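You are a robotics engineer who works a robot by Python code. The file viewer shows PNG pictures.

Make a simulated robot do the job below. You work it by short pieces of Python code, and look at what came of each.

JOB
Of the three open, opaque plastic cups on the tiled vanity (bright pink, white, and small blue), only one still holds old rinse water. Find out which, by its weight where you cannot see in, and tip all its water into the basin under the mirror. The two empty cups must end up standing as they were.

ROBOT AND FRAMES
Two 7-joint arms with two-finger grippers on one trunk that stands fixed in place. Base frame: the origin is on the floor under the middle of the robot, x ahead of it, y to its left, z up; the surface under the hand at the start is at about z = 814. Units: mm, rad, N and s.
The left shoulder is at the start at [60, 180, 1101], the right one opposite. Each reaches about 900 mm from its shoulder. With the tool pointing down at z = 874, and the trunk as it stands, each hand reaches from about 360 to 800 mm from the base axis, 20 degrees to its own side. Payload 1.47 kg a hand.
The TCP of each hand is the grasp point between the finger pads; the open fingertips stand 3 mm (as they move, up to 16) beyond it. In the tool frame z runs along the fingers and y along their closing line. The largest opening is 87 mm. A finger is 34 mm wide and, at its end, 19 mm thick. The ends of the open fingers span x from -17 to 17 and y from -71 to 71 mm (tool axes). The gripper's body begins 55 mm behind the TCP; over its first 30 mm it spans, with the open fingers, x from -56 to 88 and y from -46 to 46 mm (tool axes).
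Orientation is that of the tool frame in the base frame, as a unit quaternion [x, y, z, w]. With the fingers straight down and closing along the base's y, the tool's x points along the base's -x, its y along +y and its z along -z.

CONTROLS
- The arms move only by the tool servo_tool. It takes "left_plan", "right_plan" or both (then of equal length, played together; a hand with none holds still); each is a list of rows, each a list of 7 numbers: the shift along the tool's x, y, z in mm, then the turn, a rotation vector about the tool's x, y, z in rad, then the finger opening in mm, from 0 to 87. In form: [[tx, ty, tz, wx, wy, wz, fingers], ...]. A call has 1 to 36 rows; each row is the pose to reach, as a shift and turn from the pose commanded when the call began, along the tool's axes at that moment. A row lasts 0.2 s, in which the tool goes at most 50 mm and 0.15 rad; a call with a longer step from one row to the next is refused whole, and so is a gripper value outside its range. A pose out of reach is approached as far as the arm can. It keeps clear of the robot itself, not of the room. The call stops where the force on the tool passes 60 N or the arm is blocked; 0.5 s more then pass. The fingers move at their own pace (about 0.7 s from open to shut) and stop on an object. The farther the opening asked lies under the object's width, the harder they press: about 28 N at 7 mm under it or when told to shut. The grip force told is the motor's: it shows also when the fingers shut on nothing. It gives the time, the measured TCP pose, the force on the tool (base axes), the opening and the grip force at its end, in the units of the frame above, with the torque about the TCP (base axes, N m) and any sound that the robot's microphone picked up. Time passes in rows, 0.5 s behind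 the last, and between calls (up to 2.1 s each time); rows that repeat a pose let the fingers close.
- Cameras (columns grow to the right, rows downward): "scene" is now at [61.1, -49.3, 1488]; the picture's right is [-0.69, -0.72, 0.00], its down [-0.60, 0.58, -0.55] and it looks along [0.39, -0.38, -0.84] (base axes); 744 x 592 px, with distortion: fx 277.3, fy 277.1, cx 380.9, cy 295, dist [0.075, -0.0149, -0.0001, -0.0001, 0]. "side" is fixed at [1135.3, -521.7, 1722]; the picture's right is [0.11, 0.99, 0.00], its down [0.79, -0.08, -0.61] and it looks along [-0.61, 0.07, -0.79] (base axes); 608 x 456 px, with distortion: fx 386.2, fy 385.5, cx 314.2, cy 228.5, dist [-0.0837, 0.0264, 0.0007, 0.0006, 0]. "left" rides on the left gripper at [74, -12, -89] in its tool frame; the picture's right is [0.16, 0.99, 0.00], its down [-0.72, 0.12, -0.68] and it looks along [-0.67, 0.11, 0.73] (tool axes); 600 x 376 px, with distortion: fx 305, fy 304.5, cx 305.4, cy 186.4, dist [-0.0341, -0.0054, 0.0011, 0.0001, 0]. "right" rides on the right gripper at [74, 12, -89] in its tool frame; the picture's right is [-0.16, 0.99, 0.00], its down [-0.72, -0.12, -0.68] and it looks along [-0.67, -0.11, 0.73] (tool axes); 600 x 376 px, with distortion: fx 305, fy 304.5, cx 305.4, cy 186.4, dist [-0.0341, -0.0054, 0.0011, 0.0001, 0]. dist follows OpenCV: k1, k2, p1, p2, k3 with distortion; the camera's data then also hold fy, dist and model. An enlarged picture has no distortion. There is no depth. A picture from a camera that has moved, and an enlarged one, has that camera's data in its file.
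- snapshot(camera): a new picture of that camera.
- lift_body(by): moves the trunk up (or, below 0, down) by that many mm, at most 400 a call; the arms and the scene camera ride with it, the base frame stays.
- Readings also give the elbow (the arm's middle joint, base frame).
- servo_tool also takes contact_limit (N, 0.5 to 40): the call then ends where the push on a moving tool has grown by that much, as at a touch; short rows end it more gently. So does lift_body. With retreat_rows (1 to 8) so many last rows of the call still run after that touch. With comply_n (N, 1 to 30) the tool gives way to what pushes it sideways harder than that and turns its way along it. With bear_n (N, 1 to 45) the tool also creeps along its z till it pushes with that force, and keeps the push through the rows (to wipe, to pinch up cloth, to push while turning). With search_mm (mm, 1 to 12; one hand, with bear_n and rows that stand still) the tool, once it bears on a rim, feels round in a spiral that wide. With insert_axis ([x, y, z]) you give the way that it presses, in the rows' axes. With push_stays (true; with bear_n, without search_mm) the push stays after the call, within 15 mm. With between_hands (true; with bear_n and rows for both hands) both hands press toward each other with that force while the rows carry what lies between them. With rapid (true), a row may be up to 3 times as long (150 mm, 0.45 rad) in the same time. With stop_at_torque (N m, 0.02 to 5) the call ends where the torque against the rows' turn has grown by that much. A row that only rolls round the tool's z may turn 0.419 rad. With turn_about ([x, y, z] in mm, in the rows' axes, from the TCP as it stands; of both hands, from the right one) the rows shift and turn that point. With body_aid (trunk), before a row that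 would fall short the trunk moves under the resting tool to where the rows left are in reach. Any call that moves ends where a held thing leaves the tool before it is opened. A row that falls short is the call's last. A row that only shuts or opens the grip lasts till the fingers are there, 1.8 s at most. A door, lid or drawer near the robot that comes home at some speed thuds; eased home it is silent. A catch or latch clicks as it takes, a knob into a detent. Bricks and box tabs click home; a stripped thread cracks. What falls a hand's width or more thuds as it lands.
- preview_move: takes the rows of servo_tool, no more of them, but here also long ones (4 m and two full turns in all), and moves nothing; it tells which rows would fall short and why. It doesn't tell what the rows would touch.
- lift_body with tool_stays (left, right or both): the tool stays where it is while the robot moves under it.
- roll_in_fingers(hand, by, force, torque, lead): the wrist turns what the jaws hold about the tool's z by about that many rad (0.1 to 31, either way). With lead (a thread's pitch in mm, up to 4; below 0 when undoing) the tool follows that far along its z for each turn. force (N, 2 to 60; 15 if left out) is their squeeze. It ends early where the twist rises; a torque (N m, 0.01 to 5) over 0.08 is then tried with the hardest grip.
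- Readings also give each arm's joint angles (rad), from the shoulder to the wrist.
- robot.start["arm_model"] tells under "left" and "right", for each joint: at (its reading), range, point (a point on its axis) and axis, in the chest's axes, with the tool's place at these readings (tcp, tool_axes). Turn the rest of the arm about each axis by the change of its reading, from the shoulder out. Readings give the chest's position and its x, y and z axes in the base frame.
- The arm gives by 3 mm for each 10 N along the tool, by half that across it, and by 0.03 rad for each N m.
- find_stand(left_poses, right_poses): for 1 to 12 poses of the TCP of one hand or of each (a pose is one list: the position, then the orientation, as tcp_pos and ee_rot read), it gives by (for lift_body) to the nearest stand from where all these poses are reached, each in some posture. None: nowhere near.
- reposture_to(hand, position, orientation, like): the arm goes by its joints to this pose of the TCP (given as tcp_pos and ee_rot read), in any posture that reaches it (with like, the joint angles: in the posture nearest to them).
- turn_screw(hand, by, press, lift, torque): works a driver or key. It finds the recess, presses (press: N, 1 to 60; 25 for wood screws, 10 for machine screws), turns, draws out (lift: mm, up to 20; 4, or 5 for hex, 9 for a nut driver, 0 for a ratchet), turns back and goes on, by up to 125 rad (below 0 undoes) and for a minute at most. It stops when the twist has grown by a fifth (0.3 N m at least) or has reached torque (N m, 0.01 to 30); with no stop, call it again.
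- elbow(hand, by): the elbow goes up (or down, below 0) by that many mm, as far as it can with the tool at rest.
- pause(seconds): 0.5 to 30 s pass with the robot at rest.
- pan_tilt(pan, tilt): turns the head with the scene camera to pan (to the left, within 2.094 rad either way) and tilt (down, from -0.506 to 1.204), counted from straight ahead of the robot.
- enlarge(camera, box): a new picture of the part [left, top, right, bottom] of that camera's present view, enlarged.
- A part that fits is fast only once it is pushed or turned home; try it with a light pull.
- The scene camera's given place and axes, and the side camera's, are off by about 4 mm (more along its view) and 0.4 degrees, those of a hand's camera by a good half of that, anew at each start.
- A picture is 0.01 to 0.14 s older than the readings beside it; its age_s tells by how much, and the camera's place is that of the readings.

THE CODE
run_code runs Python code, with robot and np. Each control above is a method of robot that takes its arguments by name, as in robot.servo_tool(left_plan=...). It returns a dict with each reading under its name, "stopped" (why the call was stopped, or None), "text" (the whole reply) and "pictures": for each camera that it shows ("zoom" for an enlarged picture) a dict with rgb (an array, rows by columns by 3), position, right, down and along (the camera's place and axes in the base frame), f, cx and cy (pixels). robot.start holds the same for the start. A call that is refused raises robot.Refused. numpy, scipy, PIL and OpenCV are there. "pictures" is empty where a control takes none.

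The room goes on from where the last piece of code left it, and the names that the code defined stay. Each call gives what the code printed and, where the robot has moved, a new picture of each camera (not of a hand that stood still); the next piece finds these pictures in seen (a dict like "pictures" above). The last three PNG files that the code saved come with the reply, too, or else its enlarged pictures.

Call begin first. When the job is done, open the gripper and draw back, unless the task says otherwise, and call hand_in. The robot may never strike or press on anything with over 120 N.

Request:
begin()

```text
The code runs in /workdir/runs/start0.
time_s: 0.0
left_tcp_pos: [530.2, -78.8, 1127.5]
left_ee_rot: [0.0, 1.0, 0.0, 0.0]
left_ft_force: [0.1, 0.7, -0.2]
left_wrist_torque: [0.01, -0.03, 0.0]
left_width: 87.1
left_gripper_force: 0.0
left_joint angles: [-0.613, 0.688, -0.03, 1.421, -0.286, 1.244, 0.709]
left_elbow: [273.9, 129.2, 1394.4]
right_tcp_pos: [374.6, -463.3, 1131.0]
right_ee_rot: [0.0, 1.0, 0.001, 0.0]
right_ft_force: [-0.1, 0.7, 0.1]
right_wrist_torque: [0.02, 0.01, 0.01]
right_width: 87.0
right_gripper_force: 0.1
right_joint angles: [0.478, -0.005, -0.065, 1.859, -0.332, 1.122, -0.422]
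right_elbow: [90.8, -321.6, 1437.0]
trunk travel left (down, up): [-100.0, 130.0]
chest position: [29.9, -0.3, 1100.9]
chest axes: [[1.0, 0.0, 0.0], [0.0, 1.0, 0.0], [0.0, 0.0, 1.0]]
head pan, tilt: [-0.768, 0.991]
at 0 s; pictures: scene, right, left, side
```

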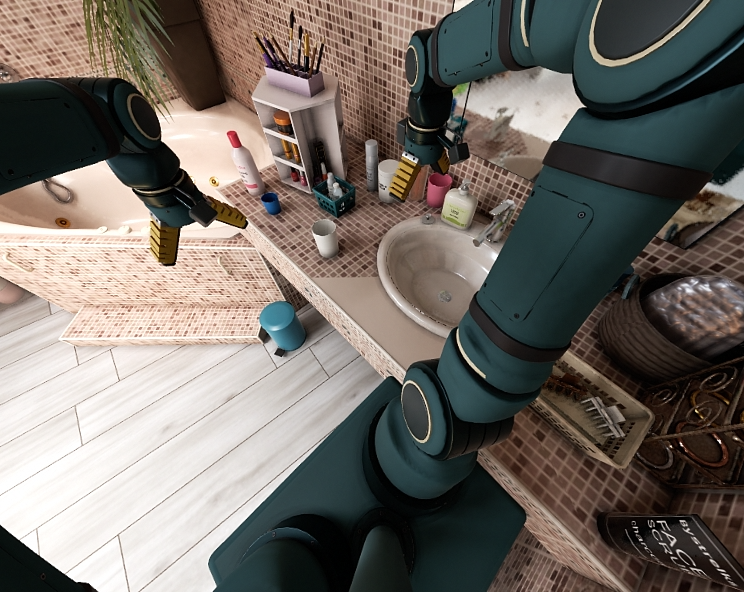

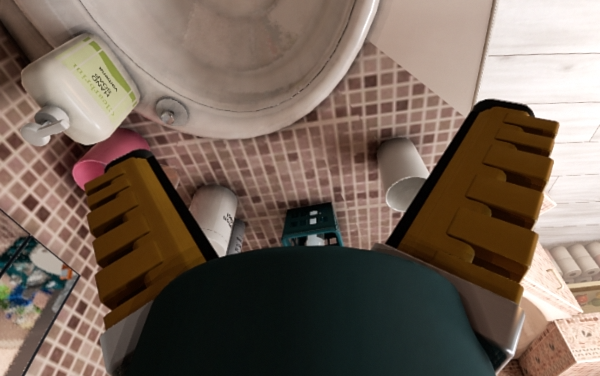

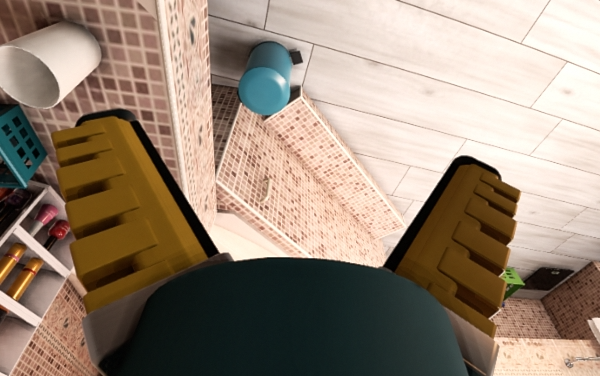

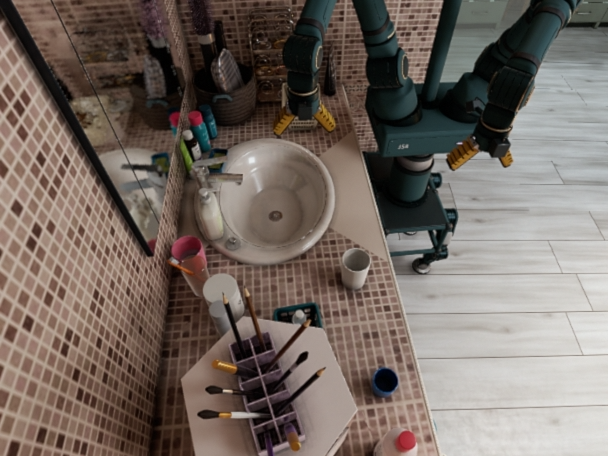

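```python
print(robot.start.keys())
import json
for k,v in robot.start['pictures'].items():
    print(k,{a:(b if a!='rgb' else b.shape) for a,b in v.items()})
print(robot.start['arm_model'])
r1=robot.enlarge(camera='side',box=[150,200,310,340])
r2=robot.enlarge(camera='side',box=[290,220,450,420])
r3=robot.enlarge(camera='scene',box=[350,120,520,260])
print(r1['text'])
print({a:(b if a!='rgb' else b.shape) for a,b in r1['pictures']['zoom'].items()})
```

```text
dict_keys(['stopped', 'text', 'time_s', 'left_tcp_pos', 'left_ee_rot', 'left_ft_force', 'left_wrist_torque', 'left_width', 'left_gripper_force', 'left_joint angles', 'left_elbow', 'right_tcp_pos', 'right_ee_rot', 'right_ft_force', 'right_wrist_torque', 'right_width', 'right_gripper_force', 'right_joint angles', 'right_elbow', 'trunk travel left (down, up)', 'chest position', 'chest axes', 'head pan, tilt', 'pictures', 'arm_model'])
scene {'position': array([  61.1,  -49.3, 1488. ]), 'right': array([-0.6946, -0.7194,  0.    ]), 'down': array([-0.6017,  0.5809, -0.5482]), 'along': array([ 0.3944, -0.3808, -0.8363]), 'f': 277.3, 'cx': 380.9, 'cy': 295.0, 'fy': 277.1, 'dist': array([ 0.075 , -0.0149, -0.0001, -0.0001,  0.    ]), 'model': 'radial', 'age_s': 0.05, 'rgb': (592, 744, 3)}
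right {'position': array([ 301.9, -453.3, 1220.4]), 'right': array([ 1.582e-01,  9.874e-01, -5.000e-04]), 'down': array([ 0.7252, -0.1158,  0.6788]), 'along': array([ 0.6701, -0.1078, -0.7344]), 'f': 305.0, 'cx': 305.4, 'cy': 186.4, 'fy': 304.5, 'dist': array([-0.0341, -0.0054,  0.0011,  0.0001,  0.    ]), 'model': 'radial', 'age_s': 0.024, 'rgb': (376, 600, 3)}
left {'position': array([ 457.1,  -91.3, 1216.5]), 'right': array([-0.1582,  0.9874,  0.0012]), 'down': array([0.7242, 0.1152, 0.6799]), 'along': array([ 0.6712,  0.1084, -0.7334]), 'f': 305.0, 'cx': 305.4, 'cy': 186.4, 'fy': 304.5, 'dist': array([-0.0341, -0.0054,  0.0011,  0.0001,  0.    ]), 'model': 'radial', 'age_s': 0.039, 'rgb': (376, 600, 3)}
side {'position': array([1135.3, -521.7, 1722. ]), 'right': array([0.1071, 0.9942, 0.    ]), 'down': array([ 0.7865, -0.0847, -0.6118]), 'along': array([-0.6083,  0.0655, -0.791 ]), 'f': 386.2, 'cx': 314.2, 'cy': 228.5, 'fy': 385.5, 'dist': array([-0.0837,  0.0264,  0.0007,  0.0006,  0.    ]), 'model': 'radial', 'age_s': 0.037, 'rgb': (456, 608, 3)}
{'left': {'at': [-0.61331, 0.68766, -0.02985, 1.42035, -0.28571, 1.24529, 0.70913], 'range': [[-2.25147, 2.25147], [-1.46608, 2.05949], [-2.56563, 2.56563], [0.03491, 2.56563], [-2.86234, 2.86234], [-2.00713, 2.00713], [-3.00197, 3.00197]], 'point': [[30.0, 122.9, -155.6], [30.0, 179.7, 0.0], [86.7, 171.2, 93.0], [243.3, 128.3, 292.9], [336.2, 62.5, 292.7], [500.6, -78.5, 219.7], [500.6, -78.5, 149.7]], 'axis': [[0.0, 0.3429, 0.9394], [0.5755, 0.7682, -0.2804], [-0.5191, 0.0782, -0.8512], [0.5564, 0.7869, -0.267], [-0.7193, 0.6169, 0.3193], [0.6511, 0.759, 0.0001], [-0.0005, 0.0003, 1.0]], 'slides': [False, False, False, False, False, False, False], 'tcp': [500.7, -78.5, 27.3], 'tool_axes': [[-1.0, -0.0001, -0.0005], [-0.0001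, 1.0, -0.0003], [0.0005, -0.0003, -1.0]]}, 'right': {'at': [0.4777, -0.00489, -0.06493, 1.85895, -0.33196, 1.12312, -0.42272], 'range': [[-2.25147, 2.25147], [-1.46608, 2.05949], [-2.56563, 2.56563], [0.03491, 2.56563], [-2.86234, 2.86234], [-2.00713, 2.00713], [-3.00197, 3.00197]], 'point': [[30.0, -122.9, -155.6], [30.0, -179.7, 0.0], [29.5, -216.9, 102.7], [60.6, -322.0, 335.7], [158.0, -379.2, 321.2], [345.8, -463.7, 222.4], [345.8, -463.7, 152.4]], 'axis': [[0.0, 0.3429, -0.9394], [0.4598, 0.8342, 0.3045], [-0.0043, -0.3408, 0.9401], [0.5164, 0.8043, 0.2939], [0.8222, -0.3698, -0.4326], [0.4103, 0.912, 0.0001], [0.0003, -0.0001, -1.0]], 'slides': [False, False, False, False, False, False, False], 'tcp': [345.9, -463.8, 30.0], 'tool_axes': [[-1.0, -0.0001, -0.0003], [-0.0001, 1.0, -0.0001], [0.0003, -0.0001, -1.0]]}}
3.18 times; it has an f, cx and cy of its own
{'position': array([1135.3, -521.7, 1722. ]), 'right': array([0.1071, 0.9942, 0.    ]), 'down': array([ 0.7865, -0.0847, -0.6118]), 'along': array([-0.6083,  0.0655, -0.791 ]), 'f': 1226.9, 'cx': 577.1, 'cy': 92.1, 'age_s': 0.037, 'rgb': (454, 608, 3)}
at 0 s; pictures: 002_zoom.png, 003_zoom.png, 004_zoom.png
```

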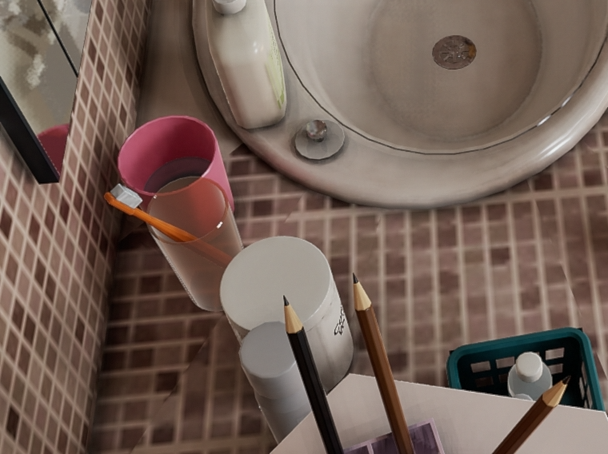

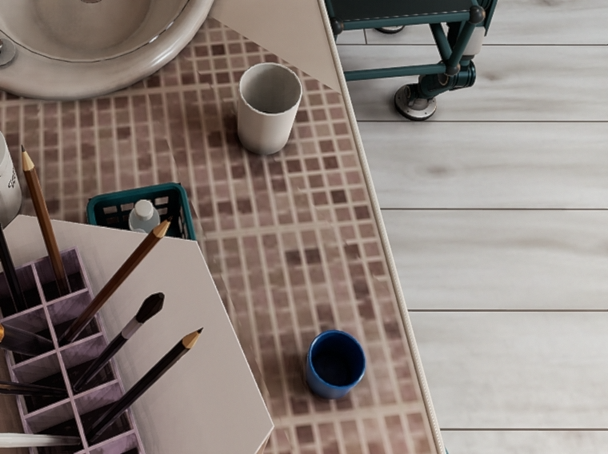

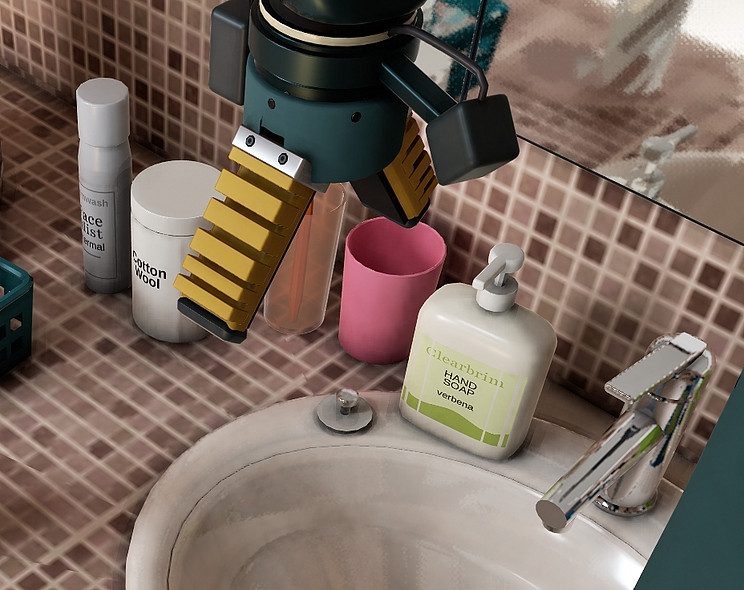

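```python
import cv2
from PIL import Image
from scipy.spatial.transform import Rotation as R
def ray(p,u,v):
    if 'dist' in p:
        K=np.array([[p['f'],0,p['cx']],[0,p.get('fy',p['f']),p['cy']],[0,0,1]])
        xy=cv2.undistortPointsIter(np.array([[[u,v]]],float),K,np.array(p['dist']),None,None,(3,100,1e-9))[0,0] if hasattr(cv2,'undistortPointsIter') else cv2.undistortPoints(np.array([[[u,v]]],float),K,np.array(p['dist']))[0,0]
    else:
        xy=np.array([(u-p['cx'])/p['f'],(v-p['cy'])/p.get('fy',p['f'])])
    d=p['along']+xy[0]*p['right']+xy[1]*p['down']
    return np.array(p['position'],float),d/np.linalg.norm(d)
def onz(p,u,v,z):
    o,d=ray(p,u,v); return o+d*(z-o[2])/d[2]
def tri(*obs):
    A=np.zeros((3,3));b=np.zeros(3);rs=[]
    for p,u,v in obs:
        o,d=ray(p,u,v);M=np.eye(3)-np.outer(d,d);A+=M;b+=M@o;rs.append((o,M))
    x=np.linalg.solve(A,b)
    return x,[float(np.linalg.norm(M@(x-o))) for o,M in rs]
def proj(p,X):
    X=np.atleast_2d(X)-p['position']
    c=np.stack([X@p['right'],X@p['down'],X@p['along']],1)
    K=np.array([[p['f'],0,p['cx']],[0,p.get('fy',p['f']),p['cy']],[0,0,1]])
    return cv2.projectPoints(c,np.zeros(3),np.zeros(3),K,np.array(p.get('dist',np.zeros(5)),float))[0][:,0]
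Z1=r1['pictures']['zoom'];Z2=r2['pictures']['zoom'];Z3=r3['pictures']['zoom']
a=robot.enlarge(camera='side',box=[155,225,235,300])['pictures']['zoom']
b=robot.enlarge(camera='side',box=[315,235,395,300])['pictures']['zoom']
c=robot.enlarge(camera='side',box=[345,350,425,415])['pictures']['zoom']
print(tri((Z1,168,156),(Z3,396,247)))
```

```text
(array([ 535.08765459, -790.03308472,  901.2253851 ]), [1.5629708717154835, 1.5629708717154525])
at 0 s; pictures: 005_zoom.png, 006_zoom.png, 007_zoom.png
```

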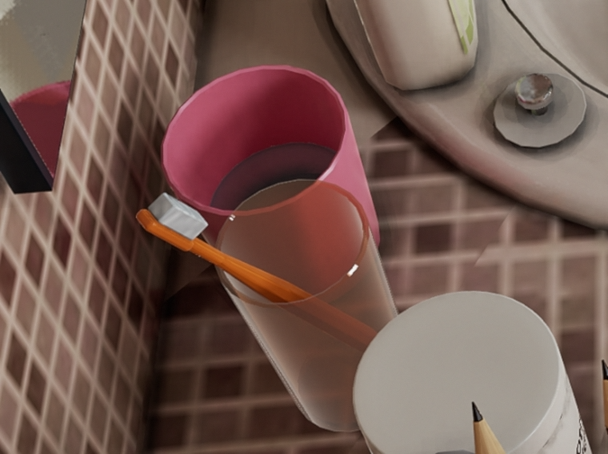

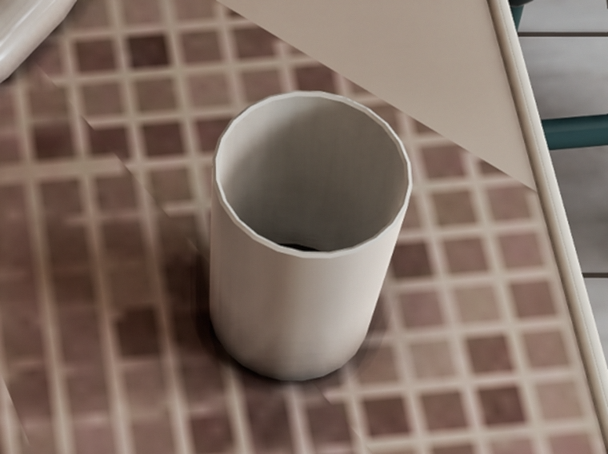

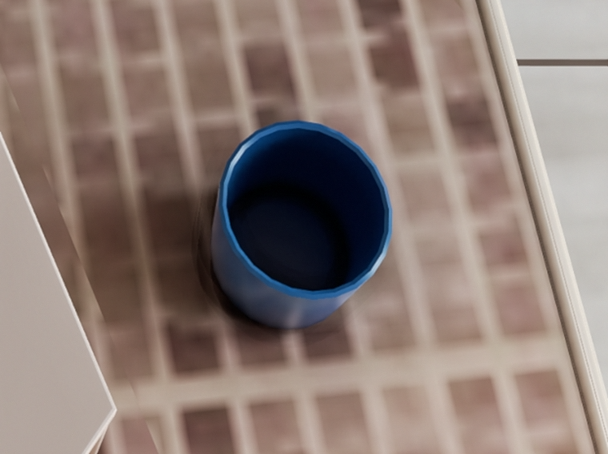

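```python
from scipy.optimize import least_squares
def fitcirc(obs,x0):
    def res(x):
        out=[]
        for p,pts in obs:
            for u,v in pts:
                X=onz(p,u,v,x[2]); out.append(np.hypot(X[0]-x[0],X[1]-x[1])-x[3])
        return out
    s=least_squares(res,x0); return s.x.round(1),np.round(s.fun,1)
A,B,C=a,b,c
print('pink',fitcirc([(A,[(162,150),(178,108),(220,76),(275,65),(325,80),(349,125),(338,160),(180,195)]),(Z3,[(345,243),(360,224),(446,250),(436,230),(430,269),(400,277),(365,268)])],[535,-790,901,38]))
d=robot.enlarge(camera='scene',box=[240,170,370,270])['pictures']['zoom']
e=robot.enlarge(camera='scene',box=[360,180,520,340])['pictures']['zoom']
f=robot.enlarge(camera='side',box=[160,110,360,280])['pictures']['zoom']
D,E,F=d,e,f
```

```text
pink (array([ 534.6, -789.9,  902.6,   40. ]), array([ 1.1,  2.5,  2.3,  0.8, -0.4, -1.5, -2.4, -0.4,  2.4, -0.9, -2.4,
       -2.2, -2.4,  1.3,  2.1]))
at 0 s; pictures: 008_zoom.png, 009_zoom.png, 010_zoom.png
```

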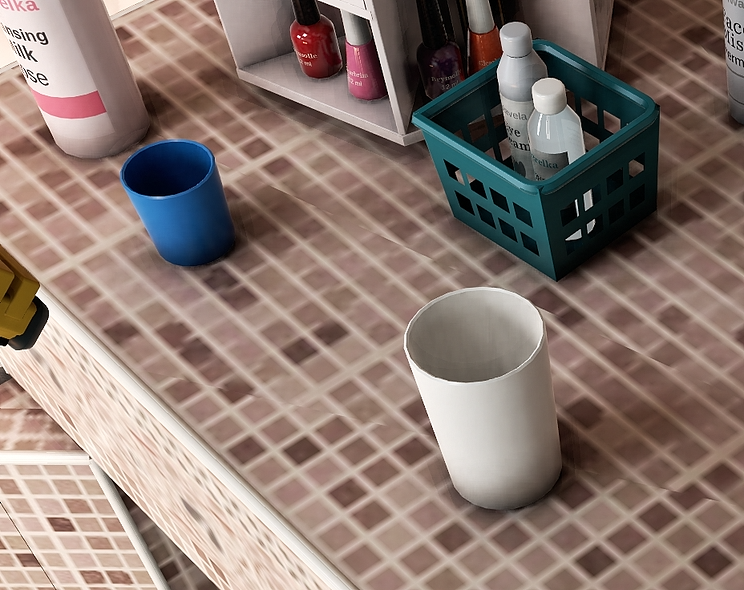

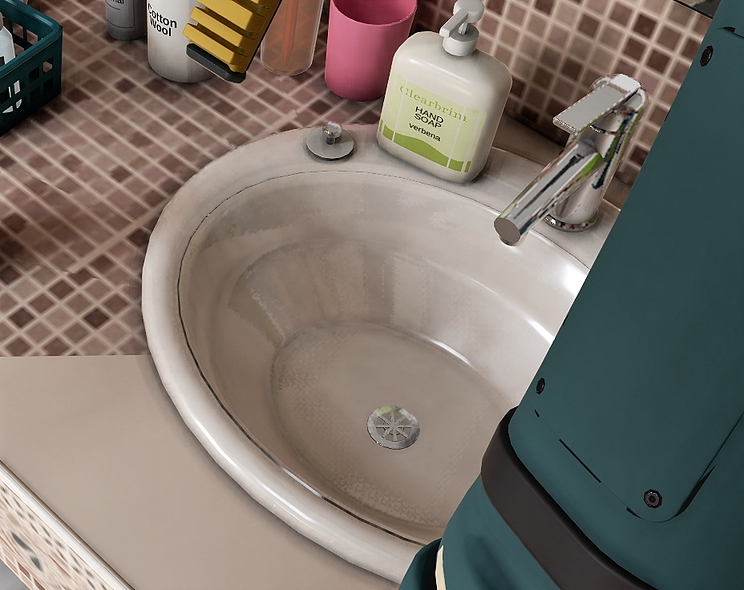

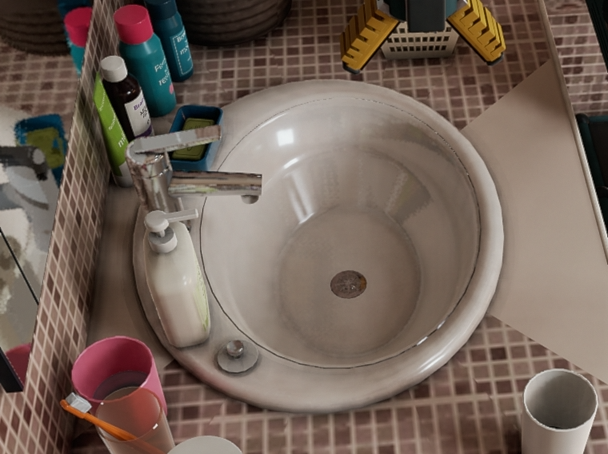

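```python
np.set_printoptions(precision=1,suppress=True)
print('white',fitcirc([(B,[(213,165),(240,112),(300,91),(370,108),(411,175),(390,228),(320,256),(250,238)]),(D,[(404,340),(430,303),(485,287),(530,300),(546,330),(520,367),(470,382),(420,370)])],[560,-340,901,38]))
print('blue',fitcirc([(C,[(220,195),(245,140),(300,121),(360,145),(392,215),(370,272),(310,298),(245,262)]),(D,[(120,175),(140,150),(180,139),(212,152),(214,168),(190,192),(155,198),(128,190)])],[800,-290,870,30]))
print('drain',tri((E,393,427),(F,348,284)))
print('plug knob',tri((E,332,130),(F,234,348)))
print('spout tip',tri((E,507,231),(F,262,185)))
print('soap pump top',tri((Z3,506,254),(F,157,220)))
print('soap nozzle',tri((Z3,477,283),(F,197,213)))
print('cotton top',tri((Z3,177,188),(Z1,276,281)))
print('mist top',tri((Z3,102,90),(Z1,273,349)))
print('glass rim',onz(A,291,241,925), onz(A,291,241,935),onz(Z3,295,315,814))
print('pink base',onz(Z3,378,364,814),onz(Z3,340,335,814))
print('white base',onz(D,505,510,814),onz(B,295,380,814))
print('wall/counter',[onz(Z1,u,v,814) for u,v in [(135,130),(110,270),(90,440)]], [onz(Z3,u,v,814) for u,v in [(560,385),(620,420)]])
print('basin',[onz(F,u,v,830) for u,v in [(502,230),(330,80),(320,410),(135,230),(202,225),(480,230),(330,97),(320,367)]])
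print('soap base', [onz(Z3,u,v,830) for u,v in [(402,420),(500,460),(530,440)]], [onz(F,u,v,830) for u,v in [(165,345),(210,338)]])
print('mirror corner', onz(Z1,58,182,1000),onz(Z1,58,182,1050),onz(Z1,58,182,950))
print('counter edge',[onz(Z2,u,v,814) for u,v in [(325,10),(380,220),(440,440)]])
```

```text
white (array([ 621.3, -358.5,  910.1,   35.4]), array([ 2. ,  2. ,  0.6,  0.1, -1.6, -1.7, -0.6,  2. ,  2.4, -0.1, -1.5,
       -1.6, -1.5, -1.8, -0.7,  2. ]))
blue (array([ 907.6, -338.2,  862.1,   27.7]), array([ 2.2,  1.6,  0.3, -0.6, -2. , -2.2,  0.2,  1.1,  2.3,  0.3, -0.7,
       -1.8, -2.2, -0.5,  0.1,  1.8]))
drain (array([ 279.7, -562.6,  698.3]), [1.5754231567290575, 1.5754231567291288])
plug knob (array([ 481.2, -680.8,  847.5]), [2.550910569251029, 2.550910569250789])
spout tip (array([ 280.8, -647.3,  890.3]), [1.0950479358736676, 1.0950479358736702])
soap pump top (array([ 413.1, -737.4,  981.2]), [1.399304437383025, 1.3993044373829147])
soap nozzle (array([ 407.6, -697.9,  981.1]), [1.5191731676882705, 1.5191731676883278])
cotton top (array([ 679.6, -689.2,  931.8]), [3.961931789374454, 3.961931789374502])
mist top (array([ 757.7, -680.1,  981.4]), [1.903845411713073, 1.9038454117130428])
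glass rim [ 603.1 -764.7  925. ] [ 609.8 -761.6  935. ] [ 604.8 -758.9  814. ]
pink base [ 513.1 -761.4  814. ] [ 559.9 -766.8  814. ]
white base [ 594.9 -335.5  814. ] [ 652.4 -363.9  814. ]
wall/counter [array([ 437.3, -852.8,  814. ]), array([ 583.1, -857.4,  814. ]), array([ 732.6, -854.2,  814. ])] [array([ 391.2, -849.9,  814. ]), array([ 332.6, -850. ,  814. ])]
basin [array([ 324.6, -371.5,  830. ]), array([  24.9, -566.3,  830. ]), array([ 556.1, -595.3,  830. ]), array([ 277.6, -807.8,  830. ]), array([ 278. , -728.5,  830. ]), array([ 321.8, -397.7,  830. ]), array([  60.3, -567.5,  830. ]), array([ 501.4, -593.7,  830. ])]
soap base [array([ 446.1, -706.7,  830. ]), array([ 365.1, -726.3,  830. ]), array([ 362.2, -761.1,  830. ])] [array([ 453.9, -761.2,  830. ]), array([ 449.6, -712.7,  830. ])]
mirror corner [ 620.5 -833.8 1000. ] [ 656.1 -812.2 1050. ] [ 584.8 -855.5  950. ]
counter edge [array([ 443.2, -245.2,  814. ]), array([ 749.5, -247.7,  814. ]), array([ 980.1, -247.3,  814. ])]
at 0 s; pictures: none, as the robot has not moved
```

```python
def farhit(p,u,v,c,r):
    o,d=ray(p,u,v); q=o[:2]-np.array(c); aa=d[:2]@d[:2]; bb=q@d[:2]; cc=q@q-r*r
    t=(-bb+np.sqrt(bb*bb-aa*cc))/aa; return o+t*d
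print('pink level',farhit(A,295,143,(535,-790),35))
print('white',farhit(B,295,244,(621,-358),29))
print('blue',farhit(C,280,187,(907,-338),23))
g=robot.enlarge(camera='scene',box=[120,150,270,280])['pictures']['zoom']
h=robot.enlarge(camera='side',box=[255,60,355,150])['pictures']['zoom']
last=robot.start
def pose(hand,r=None):
    r=r or last
    return np.array(r[hand+'_tcp_pos'],float),R.from_quat(r[hand+'_ee_rot'])
def show(r,hand='right'):
    np.set_printoptions(precision=3,suppress=True)
    p,q=pose(hand,r)
    print('t',r['time_s'],'stop',r['stopped'],'| pos',p,'x',q.as_matrix()[:,0],'z',q.as_matrix()[:,2],'\n  F',r[hand+'_ft_force'],'T',r[hand+'_wrist_torque'],'w',r[hand+'_width'],'g',r[hand+'_gripper_force'],'\n  q',r[hand+'_joint angles'],'elbow',r[hand+'_elbow'],'chest',r['chest position'])
    np.set_printoptions(precision=1,suppress=True)
def rows_from(p0,q0,poses,w):
    out=[]
    for i,(p,q) in enumerate(poses):
        ww=w[i] if hasattr(w,'__len__') else w
        out.append([*map(float,q0.inv().apply(np.array(p)-p0)),*map(float,(q0.inv()*q).as_rotvec()),float(ww)])
    return out
def interp(p0,q0,p1,q1,step=30,rstep=0.1,smooth=True,n=None):
    p1=np.array(p1,float); rv=(q0.inv()*q1).as_rotvec()
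    k=max(np.linalg.norm(p1-p0)/step,np.linalg.norm(rv)/rstep)
    if n is None: n=max(1,int(np.ceil(k*(1.5 if smooth else 1))))
    out=[]
    for i in range(1,n+1):
        s=i/n
        if smooth: s=s*s*(3-2*s)
        out.append((p0+(p1-p0)*s,q0*R.from_rotvec(rv*s)))
    return out
def ori(xdir,zdir=(0,0,-1)):
    z=np.array(zdir,float);z/=np.linalg.norm(z);x=np.array(xdir,float);x-=z*(x@z);x/=np.linalg.norm(x)
    return R.from_matrix(np.stack([x,np.cross(z,x),z],1))
def hd(deg): return np.array([np.cos(np.radians(deg)),np.sin(np.radians(deg)),0])
def go(p1,q1=None,w=87,hand='right',step=30,rstep=0.1,smooth=True,n=None,**kw):
    global last
    p0,q0=pose(hand)
    if q1 is None:q1=q0
    ps=interp(p0,q0,p1,q1,step,rstep,smooth,n)
    while ps:
        ch,ps=ps[:36],ps[36:]
        last=robot.servo_tool(**{hand+'_plan':rows_from(p0,q0,ch,w)},**kw)
        if last['stopped']: break
        p0,q0=ch[-1]
    show(last,hand); return last
def prev(p1,q1,hand='right',w=87):
    p0,q0=pose(hand)
    print(robot.preview_move(**{hand+'_plan':rows_from(p0,q0,interp(p0,q0,p1,q1,smooth=False,n=12),w)})['text'])
qw=ori((-1,0,0),(-np.sin(.3),0,-np.cos(.3)))
prev((640,-368,1075),qw)
```

```text
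pink level [ 500.  -790.   851.1]
white [ 592.3 -353.6  813.6]
blue [ 884.1 -335.5  804.3]
every row is in reach
at 0 s; pictures: scene, side, 011_zoom.png, 012_zoom.png
```

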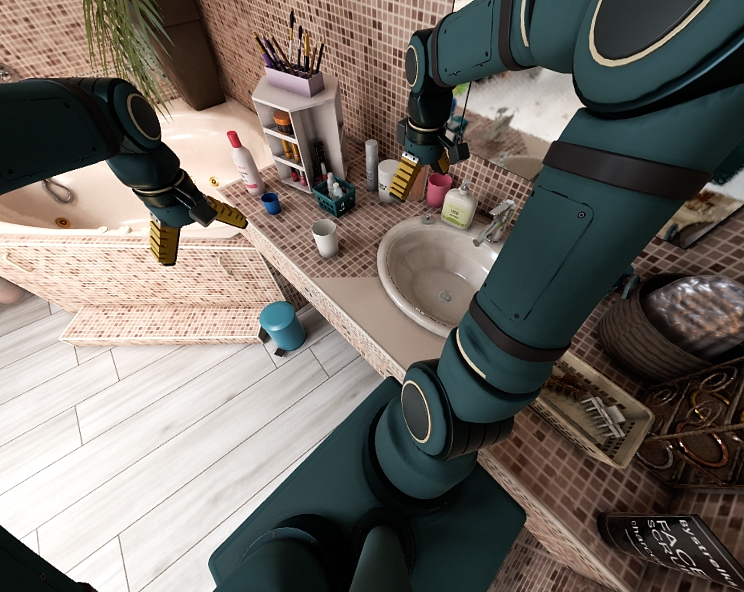

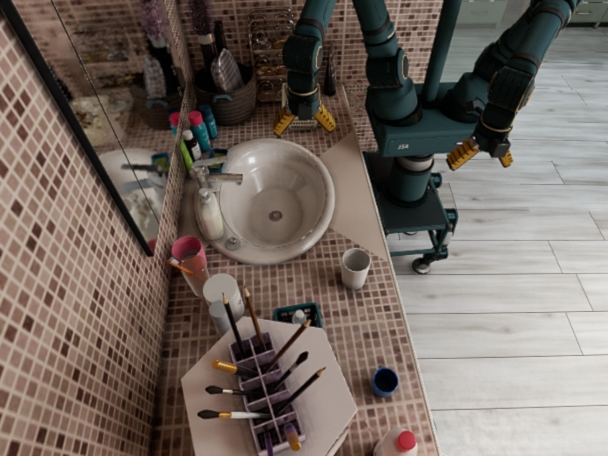

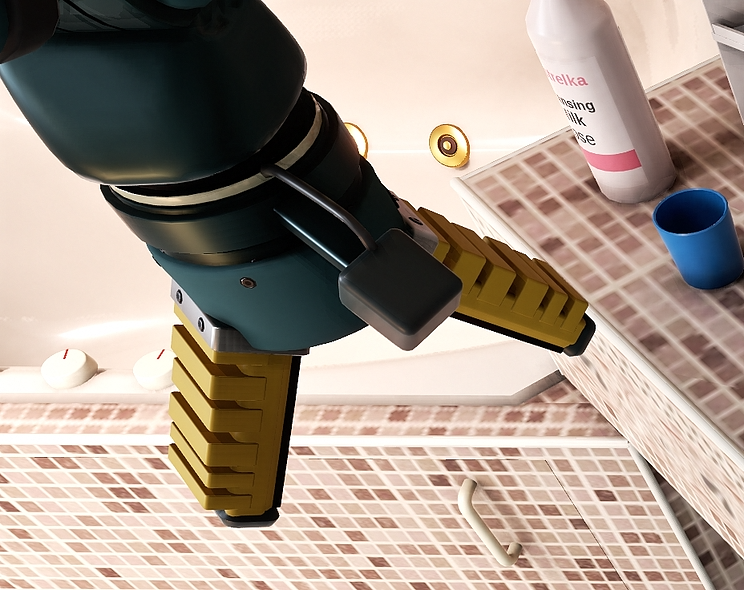

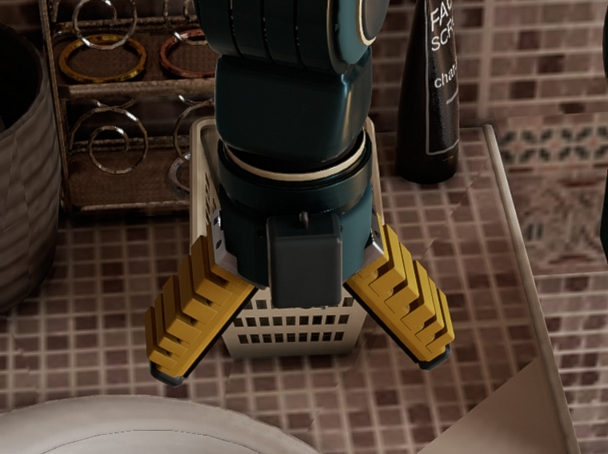

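```python
r=go((640,-368,1075),qw)
p=r['pictures']['right']; W1=p
uv=proj(p,[(621,-358,910)])[0]; print(uv)
u,v=map(int,uv)
z=robot.enlarge(camera='right',box=[max(0,u-110),max(0,v-70),u+110,v+70])
```

```text
t 3.4 stop None | pos [ 642.6 -367.2 1073.6] x [-0.957  0.005  0.289] z [-0.289 -0.003 -0.957] 
  F [-0.3, -0.1, -0.1] T [0.01, 0.0, -0.02] w 87.0 g 0.0 
  q [0.188, 0.918, 0.002, 0.7, -0.394, 1.749, -0.157] elbow [367.6, -300.8, 1259.4] chest [29.9, -0.2, 1100.9]
Traceback (most recent call last):
  File "code6", line 2, in <module>
    p=r['pictures']['right']; W1=p
      ~~~~~~~~~~~~~^^^^^^^^^
KeyError: 'right'
at 3 s; pictures: scene, right, side
```

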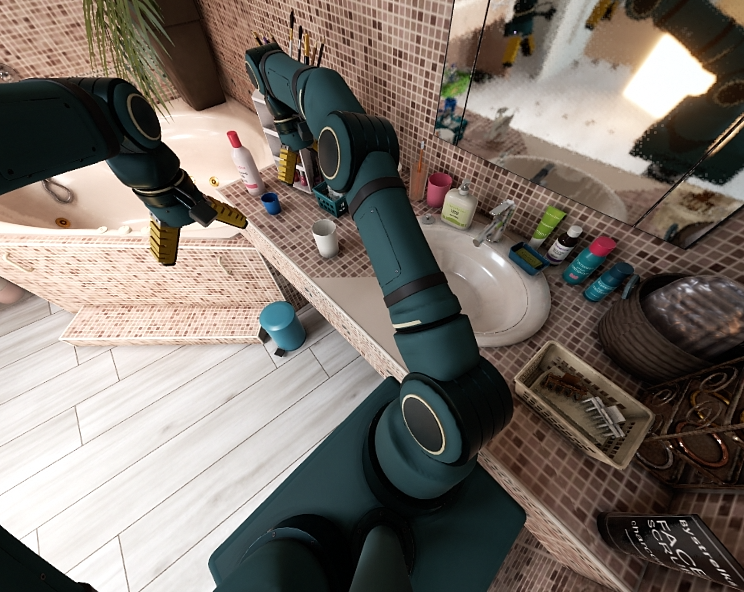

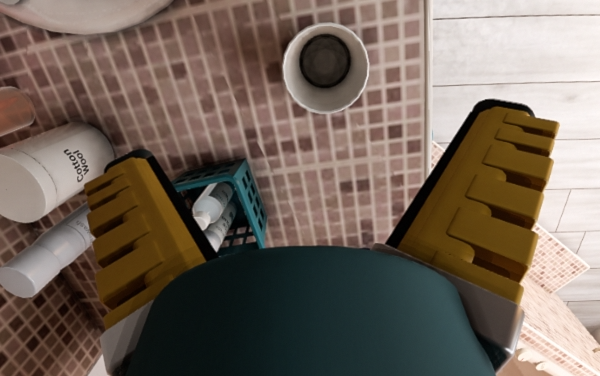

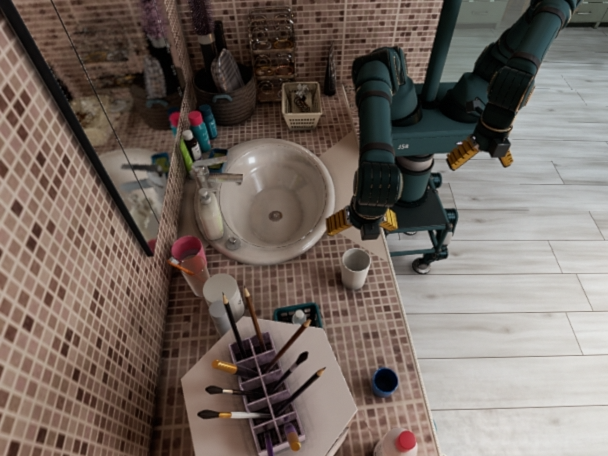

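```python
W1=robot.enlarge(camera='right',box=[250,10,410,125])['pictures']['zoom']
G=robot.enlarge(camera='scene',box=[395,135,495,235])['pictures']['zoom']
print(W1['position'])
```

```text
[ 597.8 -355.6 1180.3]
at 3 s; pictures: 017_zoom.png, 018_zoom.png
```

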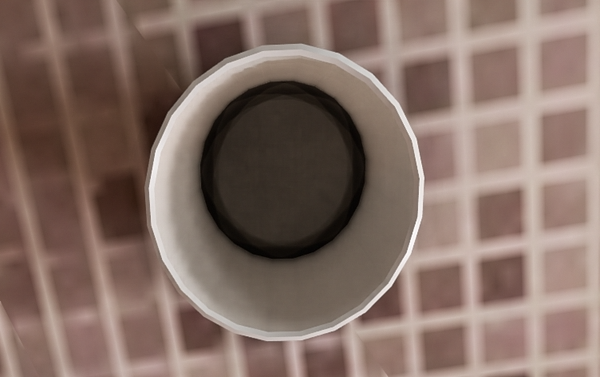

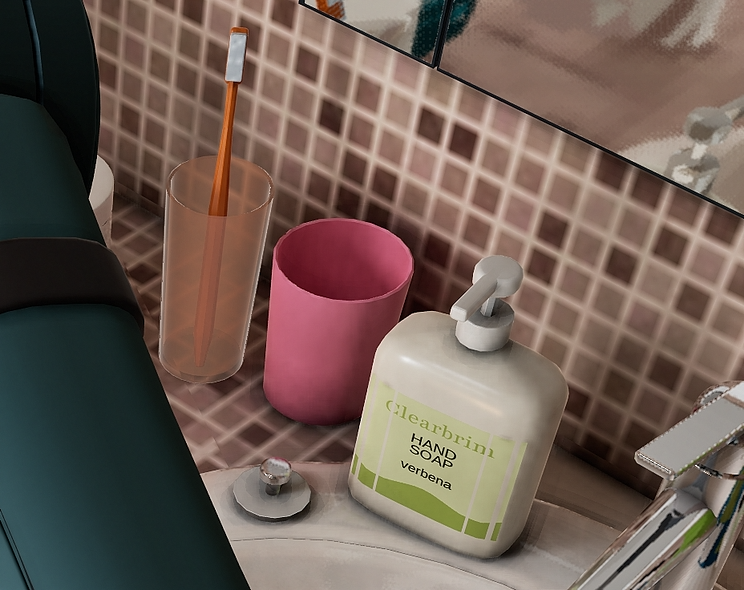

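```python
print('brush tip',tri((G,240,30),(A,143,215)))
print('glass',fitcirc([(G,[(166,185),(190,160),(225,155),(262,168),(272,190),(250,212),(215,216),(180,205)]),(A,[(217,245),(240,203),(300,180),(350,195),(368,235),(345,280),(290,303),(235,285)])],[610,-770,930,33]))
print('mirror corner',tri((G,299,3),(A,52,190)),tri((G,299,3),(A,12,192)))
print('pink',fitcirc([(G,[(273,255),(290,228),(335,218),(385,227),(413,262),(395,290),(350,301),(300,289)])]+[(A,[(162,150),(178,108),(220,76),(275,65),(325,80),(349,125),(338,160),(180,195)])],[535,-790,901,38]))
print('white dark disc',[onz(W1,u,v,817) for u,v in [(201,170),(366,170),(284,81),(284,259)]])
print('white rim',[onz(W1,u,v,910) for u,v in [(146,195),(424,190),(285,44),(285,341)]])
qv=ori(hd(120),(-0.2*hd(120)*-1)+np.array([0,0,-1]))
print(qv.as_matrix())
prev((510,-735,1040),qv)
qg=ori(hd(30))
prev((516,-757,890),qg)
print(robot.find_stand(right_poses=[[516,-757,890,*qg.as_quat()],[516,-757,1020,*qg.as_quat()]])['text'])
```

```text
brush tip (array([ 633.6, -797.4,  993.1]), [3.213968192552368, 3.2139681925525507])
glass (array([ 606. , -760.8,  927.7,   30. ]), array([ 3.2,  0.1, -0.7, -2. , -3. , -1.2,  0.7,  2.8,  2.9,  3.7,  1. ,
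       -1.4, -2.1, -1.7, -1.6, -0.6]))
mirror corner (array([ 622.1, -831.2,  999.3]), [2.329238039650639, 2.329238039650751]) (array([ 624.9, -841.6,  998.1]), [7.497949381991922, 7.497949381992526])
pink (array([ 534.5, -789.9,  902.8,   39.9]), array([ 2.3,  1. , -2.2, -1.4, -2.6, -1.9,  0.1,  1.8,  1.2,  2.6,  2.3,
        0.8, -0.3, -1.3, -2.1, -0.2]))
white dark disc [array([ 617.9, -383. ,  817. ]), array([ 626.7, -326.6,  817. ]), array([ 595., -351.,  817.]), array([ 651.8, -358.3,  817. ])]
white rim [array([ 616.5, -391.3,  910. ]), array([ 626.3, -319.7,  910. ]), array([ 587.8, -350.9,  910. ]), array([ 659.7, -360.1,  910. ])]
[[-0.5  0.9 -0.1]
 [ 0.8  0.5  0.2]
 [ 0.2  0.  -1. ]]
right hand would fall short: row 7, 8, 9, 10, 11, 12 (row 7: the arm is stretched; short by 12.0 mm and 0.035 rad; no clear posture reaches the last pose from here; with body_aid the robot looks for a place from which the rows are in reach)
right hand would fall short: row 10, 11, 12 (row 10: the arm is stretched; short by 38.0 mm and 0.209 rad; no clear posture reaches the last pose from here; it does with the tool turned by [-0.454, -0.262, 0.0] rad about the base axes; with body_aid the robot looks for a place from which the rows are in reach)
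by: None
at 3 s; pictures: scene, side
```

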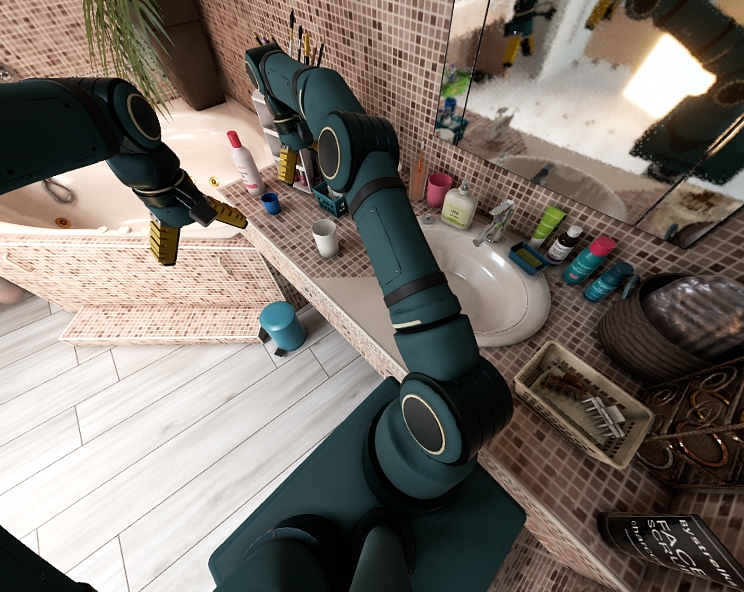

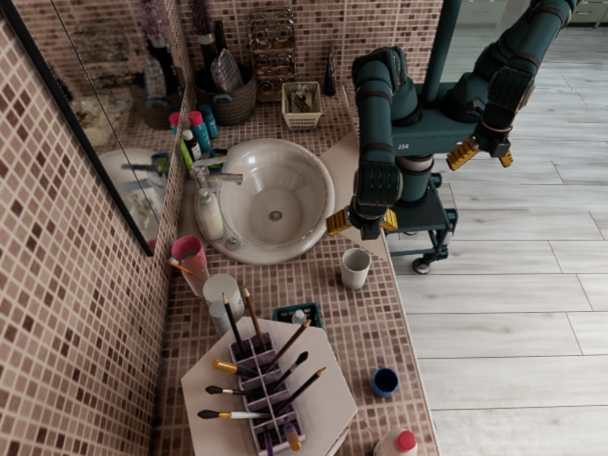

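```python
AM=robot.start['arm_model']['right']
def fk(q,chest=None,full=False):
    chest=np.array(last['chest position'] if chest is None else chest)
    Rt=np.eye(3);t=np.zeros(3);pts=[]
    for i in range(7):
        a=np.array(AM['axis'][i]);a/=np.linalg.norm(a);p=np.array(AM['point'][i])
        pts.append(Rt@p+t+chest)
        Ri=R.from_rotvec(a*(q[i]-AM['at'][i])).as_matrix()
        t=t+Rt@(p-Ri@p);Rt=Rt@Ri
    P=Rt@np.array(AM['tcp'])+t+chest;Q=R.from_matrix(Rt@np.array(AM['tool_axes']).T)
    return (P,Q,pts) if full else (P,Q)
q=np.array(last['right_joint angles']);print(fk(q)[0],last['right_tcp_pos'])
for q4 in [0.035,0.1,0.2,0.3,0.4,0.5,0.7,1.0]:
    qq=q.copy();qq[3]=q4;P,Q,pts=fk(qq,full=True);print(q4,np.linalg.norm(pts[5]-pts[1]))
def pinch(phi,lean,c=(535,-790),zr=902,d=15,rr=34,camup=True,tip=15):
    # phi: direction of pinch from cup centre; hand leans toward phi-90
    n=hd(phi);h=hd(phi-90);a=np.radians(lean)
    z=-np.cos(a)*np.array([0,0,1])-np.sin(a)*h
    x=(-h*np.cos(a)+np.sin(a)*np.array([0,0,1]))*(1 if camup else -1)
    far=17*np.cos(a);near=-17*np.cos(a)-(d+17*np.sin(a))*np.tan(a)
    mid=(far+near)/2
    T=np.array([c[0],c[1],zr-d])+n*rr+h*mid
    return T-z*tip,ori(x,z)
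for phi in [150,160,170,180]:
  for lean in [25,30,35,40,45]:
    P,Q=pinch(phi,lean);w=P-Q.apply([0,0,192.4])
    print(phi,lean,P,w,round(np.linalg.norm(w-[60,-180,1101])),round(np.linalg.norm((w-[60,-180,1101])[:2])))
```

```text
[ 642.8 -366.6 1075.1] [642.6, -367.2, 1073.6]
0.035 701.0945927773531
0.1 702.7679671095835
0.2 703.8949683440877
0.3 703.2653607703508
0.4 700.8807255166867
0.5 696.7470513413816
0.7 683.2784840014232
1.0 650.3585874475419
150 25 [ 506.1 -772.   900.6] [ 546.8 -701.6 1075. ] 714 713
150 30 [ 505.9 -772.4  900. ] [ 554.  -689.1 1066.6] 710 709
150 35 [ 505.5 -773.1  899.3] [ 560.7 -677.5 1056.9] 707 706
150 40 [ 504.9 -774.1  898.5] [ 566.8 -667.  1045.9] 705 703
150 45 [ 504.1 -775.5  897.6] [ 572.1 -657.7 1033.7] 704 700
160 25 [ 503.4 -777.3  900.6] [ 531.3 -700.9 1075. ] 703 702
160 30 [ 503.3 -777.7  900. ] [ 536.2 -687.3 1066.6] 697 696
160 35 [ 503.  -778.4  899.3] [ 540.8 -674.7 1056.9] 691 690
160 40 [ 502.6 -779.5  898.5] [ 544.9 -663.3 1045.9] 687 685
160 45 [ 502.1 -781.1  897.6] [ 548.6 -653.3 1033.7] 684 680
170 25 [ 501.7 -782.9  900.6] [ 515.8 -702.9 1075. ] 694 694
170 30 [ 501.6 -783.4  900. ] [ 518.3 -688.7 1066.6] 686 685
170 35 [ 501.5 -784.2  899.3] [ 520.7 -675.5 1056.9] 678 677
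170 40 [ 501.3 -785.3  898.5] [ 522.8 -663.5 1045.9] 672 669
170 45 [ 501.  -787.   897.6] [ 524.6 -653.  1033.7] 666 663
180 25 [ 501.  -788.8  900.6] [ 501.  -707.5 1075. ] 688 688
180 30 [ 501.  -789.3  900. ] [ 501.  -693.1 1066.6] 677 677
180 35 [ 501.  -790.1  899.3] [ 501.  -679.7 1056.9] 668 666
180 40 [ 501.  -791.2  898.5] [ 501.  -667.6 1045.9] 660 657
180 45 [ 501.  -792.9  897.6] [ 501.  -656.9 1033.7] 653 650
at 3 s; pictures: none, as the robot has not moved
```

```python
qv=ori(hd(105))
prev((495,-685,1045),qv)
r=go((520,-520,1080),ori(hd(140)))
r=go((495,-685,1045),qv)
P1=robot.snapshot(camera='right')['pictures']['right']
uv=proj(P1,[(535,-790,902)])[0]; print(uv)
u,v=map(int,uv)
P1z=robot.enlarge(camera='right',box=[max(0,u-120),max(0,v-75),u+120,v+75])['pictures']['zoom']
```

```text
every row is in reach
t 6.3 stop None | pos [ 517.4 -521.3 1081.4] x [-0.769  0.639  0.007] z [-0.008  0.001 -1.   ] 
  F [0.7, 0.2, 0.7] T [-0.02, 0.03, 0.01] w 87.0 g 0.0 
  q [0.428, 0.452, -0.134, 1.326, -0.262, 1.201, 0.227] elbow [235.1, -366.7, 1362.9] chest [30.0, -0.3, 1100.9]
t 8.5 stop None | pos [ 498.  -684.3 1043.6] x [-0.254  0.967 -0.   ] z [ 0.003  0.    -1.   ] 
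  F [0.1, -0.9, 1.0] T [0.01, -0.05, 0.0] w 87.0 g 0.1 
  q [0.686, 0.777, -0.241, 0.719, -0.063, 1.396, 0.478] elbow [270.4, -434.0, 1256.8] chest [29.6, -0.1, 1101.0]
[332.9 161.2]
at 9 s; pictures: scene, right, side, 027_zoom.png
```

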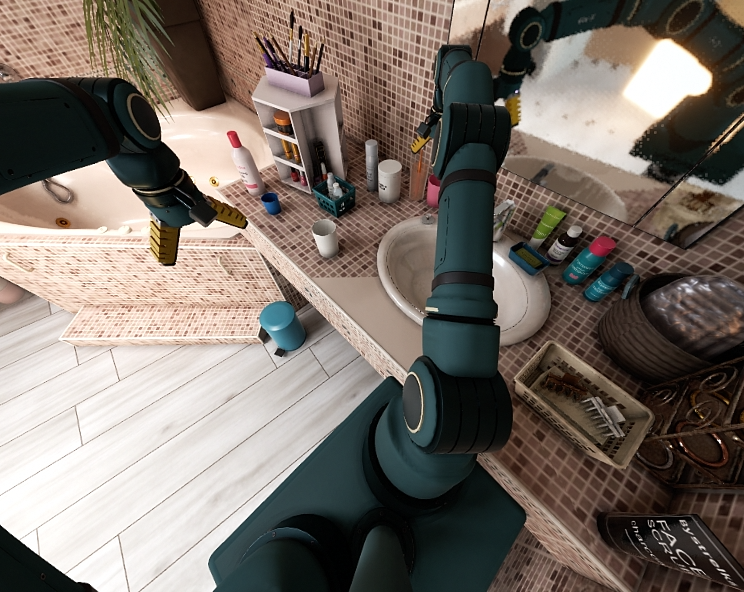

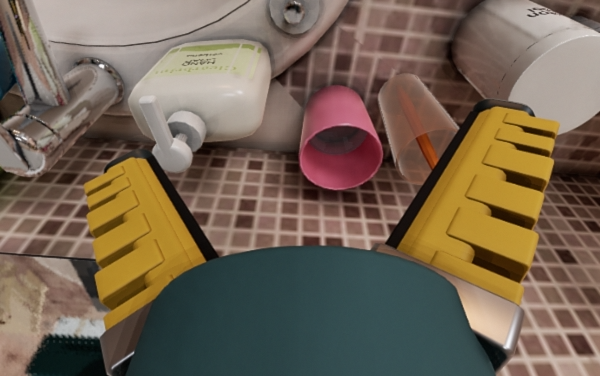

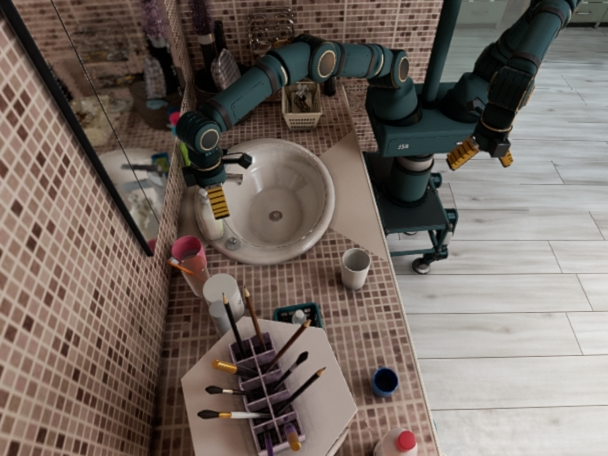

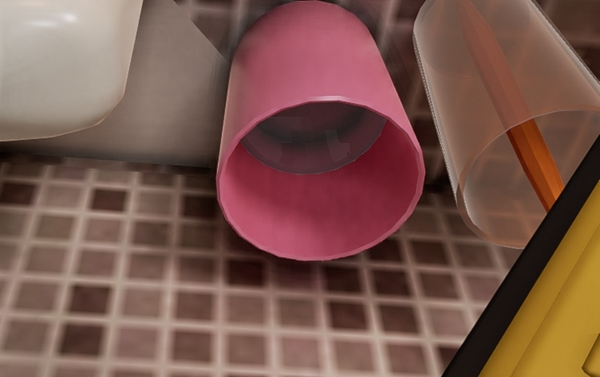

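```python
rimP1=[(217,190),(225,152),(250,123),(290,102),(330,96),(375,106),(408,130),(424,170),(419,200),(395,232),(350,256),(315,261),(270,254),(235,230)]
rimG=[(272,255),(288,229),(335,217),(385,226),(414,262),(396,291),(350,302),(300,290)]
rimA=[(161,150),(177,107),(220,75),(275,65),(325,79),(350,125),(339,161),(179,196)]
print('hand+side',fitcirc([(P1z,rimP1),(A,rimA)],[535,-790,901,38]))
print('hand+scene',fitcirc([(P1z,rimP1),(G,rimG)],[535,-790,901,38]))
print('all',fitcirc([(P1z,rimP1),(G,rimG),(A,rimA)],[535,-790,901,38]))
def fitz(p,pts,z):
    X=np.array([onz(p,u,v,z)[:2] for u,v in pts]);s=least_squares(lambda x:np.hypot(*(X-x[:2]).T)-x[2],[535,-790,38]);return s.x,np.abs(s.fun).max().round(1)
for z in [900,905,910,915]:
    print(z,fitz(P1z,rimP1,z),fitz(G,rimG,z),fitz(A,rimA,z))
print('base near', onz(P1z,310,0,814), onz(G,315,425,814))
print('plug',tri((P1,293,15),(G,275,467),(F,234,348)))
print('pump',tri((P1,174,155),(G,499,270),(A if False else F,157,220)))
print('wall',[onz(P1,u,v,814) for u,v in [(130,140),(220,147),(290,152)]])
p,q=pose('right')
last=robot.servo_tool(right_plan=[[0,0,0,0,0,0,25]]*4);show(last)
s1=robot.enlarge(camera='side',box=[165,140,275,225])['pictures']['zoom']
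```

```text
hand+side (array([ 539.4, -786.2,  907.4,   39.9]), array([-2.7, -1.1, -0. ,  1.2,  1.9,  2. ,  1.9,  1.3,  0.8, -0.6, -2.3,
       -3.5, -4. , -4.1,  3.5,  5.6,  4.9,  1.9, -0.3, -3. , -4.2,  0.9]))
hand+scene (array([ 542.1, -792.5,  897.1,   40.7]), array([-1.3, -0.5,  0.1,  0.8,  1.4,  1.4,  1.5,  1.4,  1.4,  0.7, -0.3,
       -1.2, -1.5, -2. , -2.8, -2.4, -0.8,  3.1,  2.6,  1.4, -0.5, -2.3]))
all (array([ 538.1, -788.7,  902.7,   40.6]), array([-4.9, -3.6, -2.4, -0.6,  0.9,  2. ,  2.9,  3.3,  3.3,  2.2,  0. ,
       -1.8, -3.5, -5.1, -1.3, -3.1, -3.7, -0.3,  0.8,  1.8,  1.8,  0.8,
        2.2,  5.5,  5.9,  3.7,  1.5, -2.2, -4.5, -1.6]))
900 (array([ 542.7, -789.1,   40.3]), np.float64(0.3)) (array([ 537.8, -791.3,   40.3]), np.float64(1.1)) (array([ 531.1, -792.4,   40.4]), np.float64(0.8))
905 (array([ 541.5, -785.3,   39.4]), np.float64(0.3)) (array([ 533.8, -785. ,   40. ]), np.float64(1.1)) (array([ 534.8, -790.8,   40.1]), np.float64(0.8))
910 (array([ 540.4, -781.5,   38.6]), np.float64(0.3)) (array([ 529.7, -778.7,   39.6]), np.float64(1.1)) (array([ 538.5, -789.1,   39.9]), np.float64(0.8))
915 (array([ 539.2, -777.7,   37.7]), np.float64(0.3)) (array([ 525.7, -772.3,   39.3]), np.float64(1.0)) (array([ 542.1, -787.5,   39.6]), np.float64(0.8))
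base near [ 539.4 -752.3  814. ] [ 514.1 -759.4  814. ]
plug (array([ 484.4, -680. ,  850.3]), [3.0733660894995936, 1.8633079542794195, 3.252445598236161])
pump (array([ 414.9, -737.7,  979.8]), [4.368607654432539, 1.2335963849522131, 3.4195523282171427])
wall [array([ 292.4, -847.7,  814. ]), array([ 405.2, -848.4,  814. ]), array([ 494.7, -847.9,  814. ])]
t 10.3 stop None | pos [ 498.3 -684.6 1043.7] x [-0.254  0.967  0.001] z [ 0.001  0.002 -1.   ] 
  F [-0.3, 0.2, -0.3] T [-0.03, 0.04, 0.01] w 26.9 g 4.5 
  q [0.686, 0.778, -0.241, 0.716, -0.063, 1.398, 0.478] elbow [270.4, -434.0, 1256.8] chest [29.9, -0.3, 1100.9]
at 10 s; pictures: scene, right, side, 030_zoom.png
```

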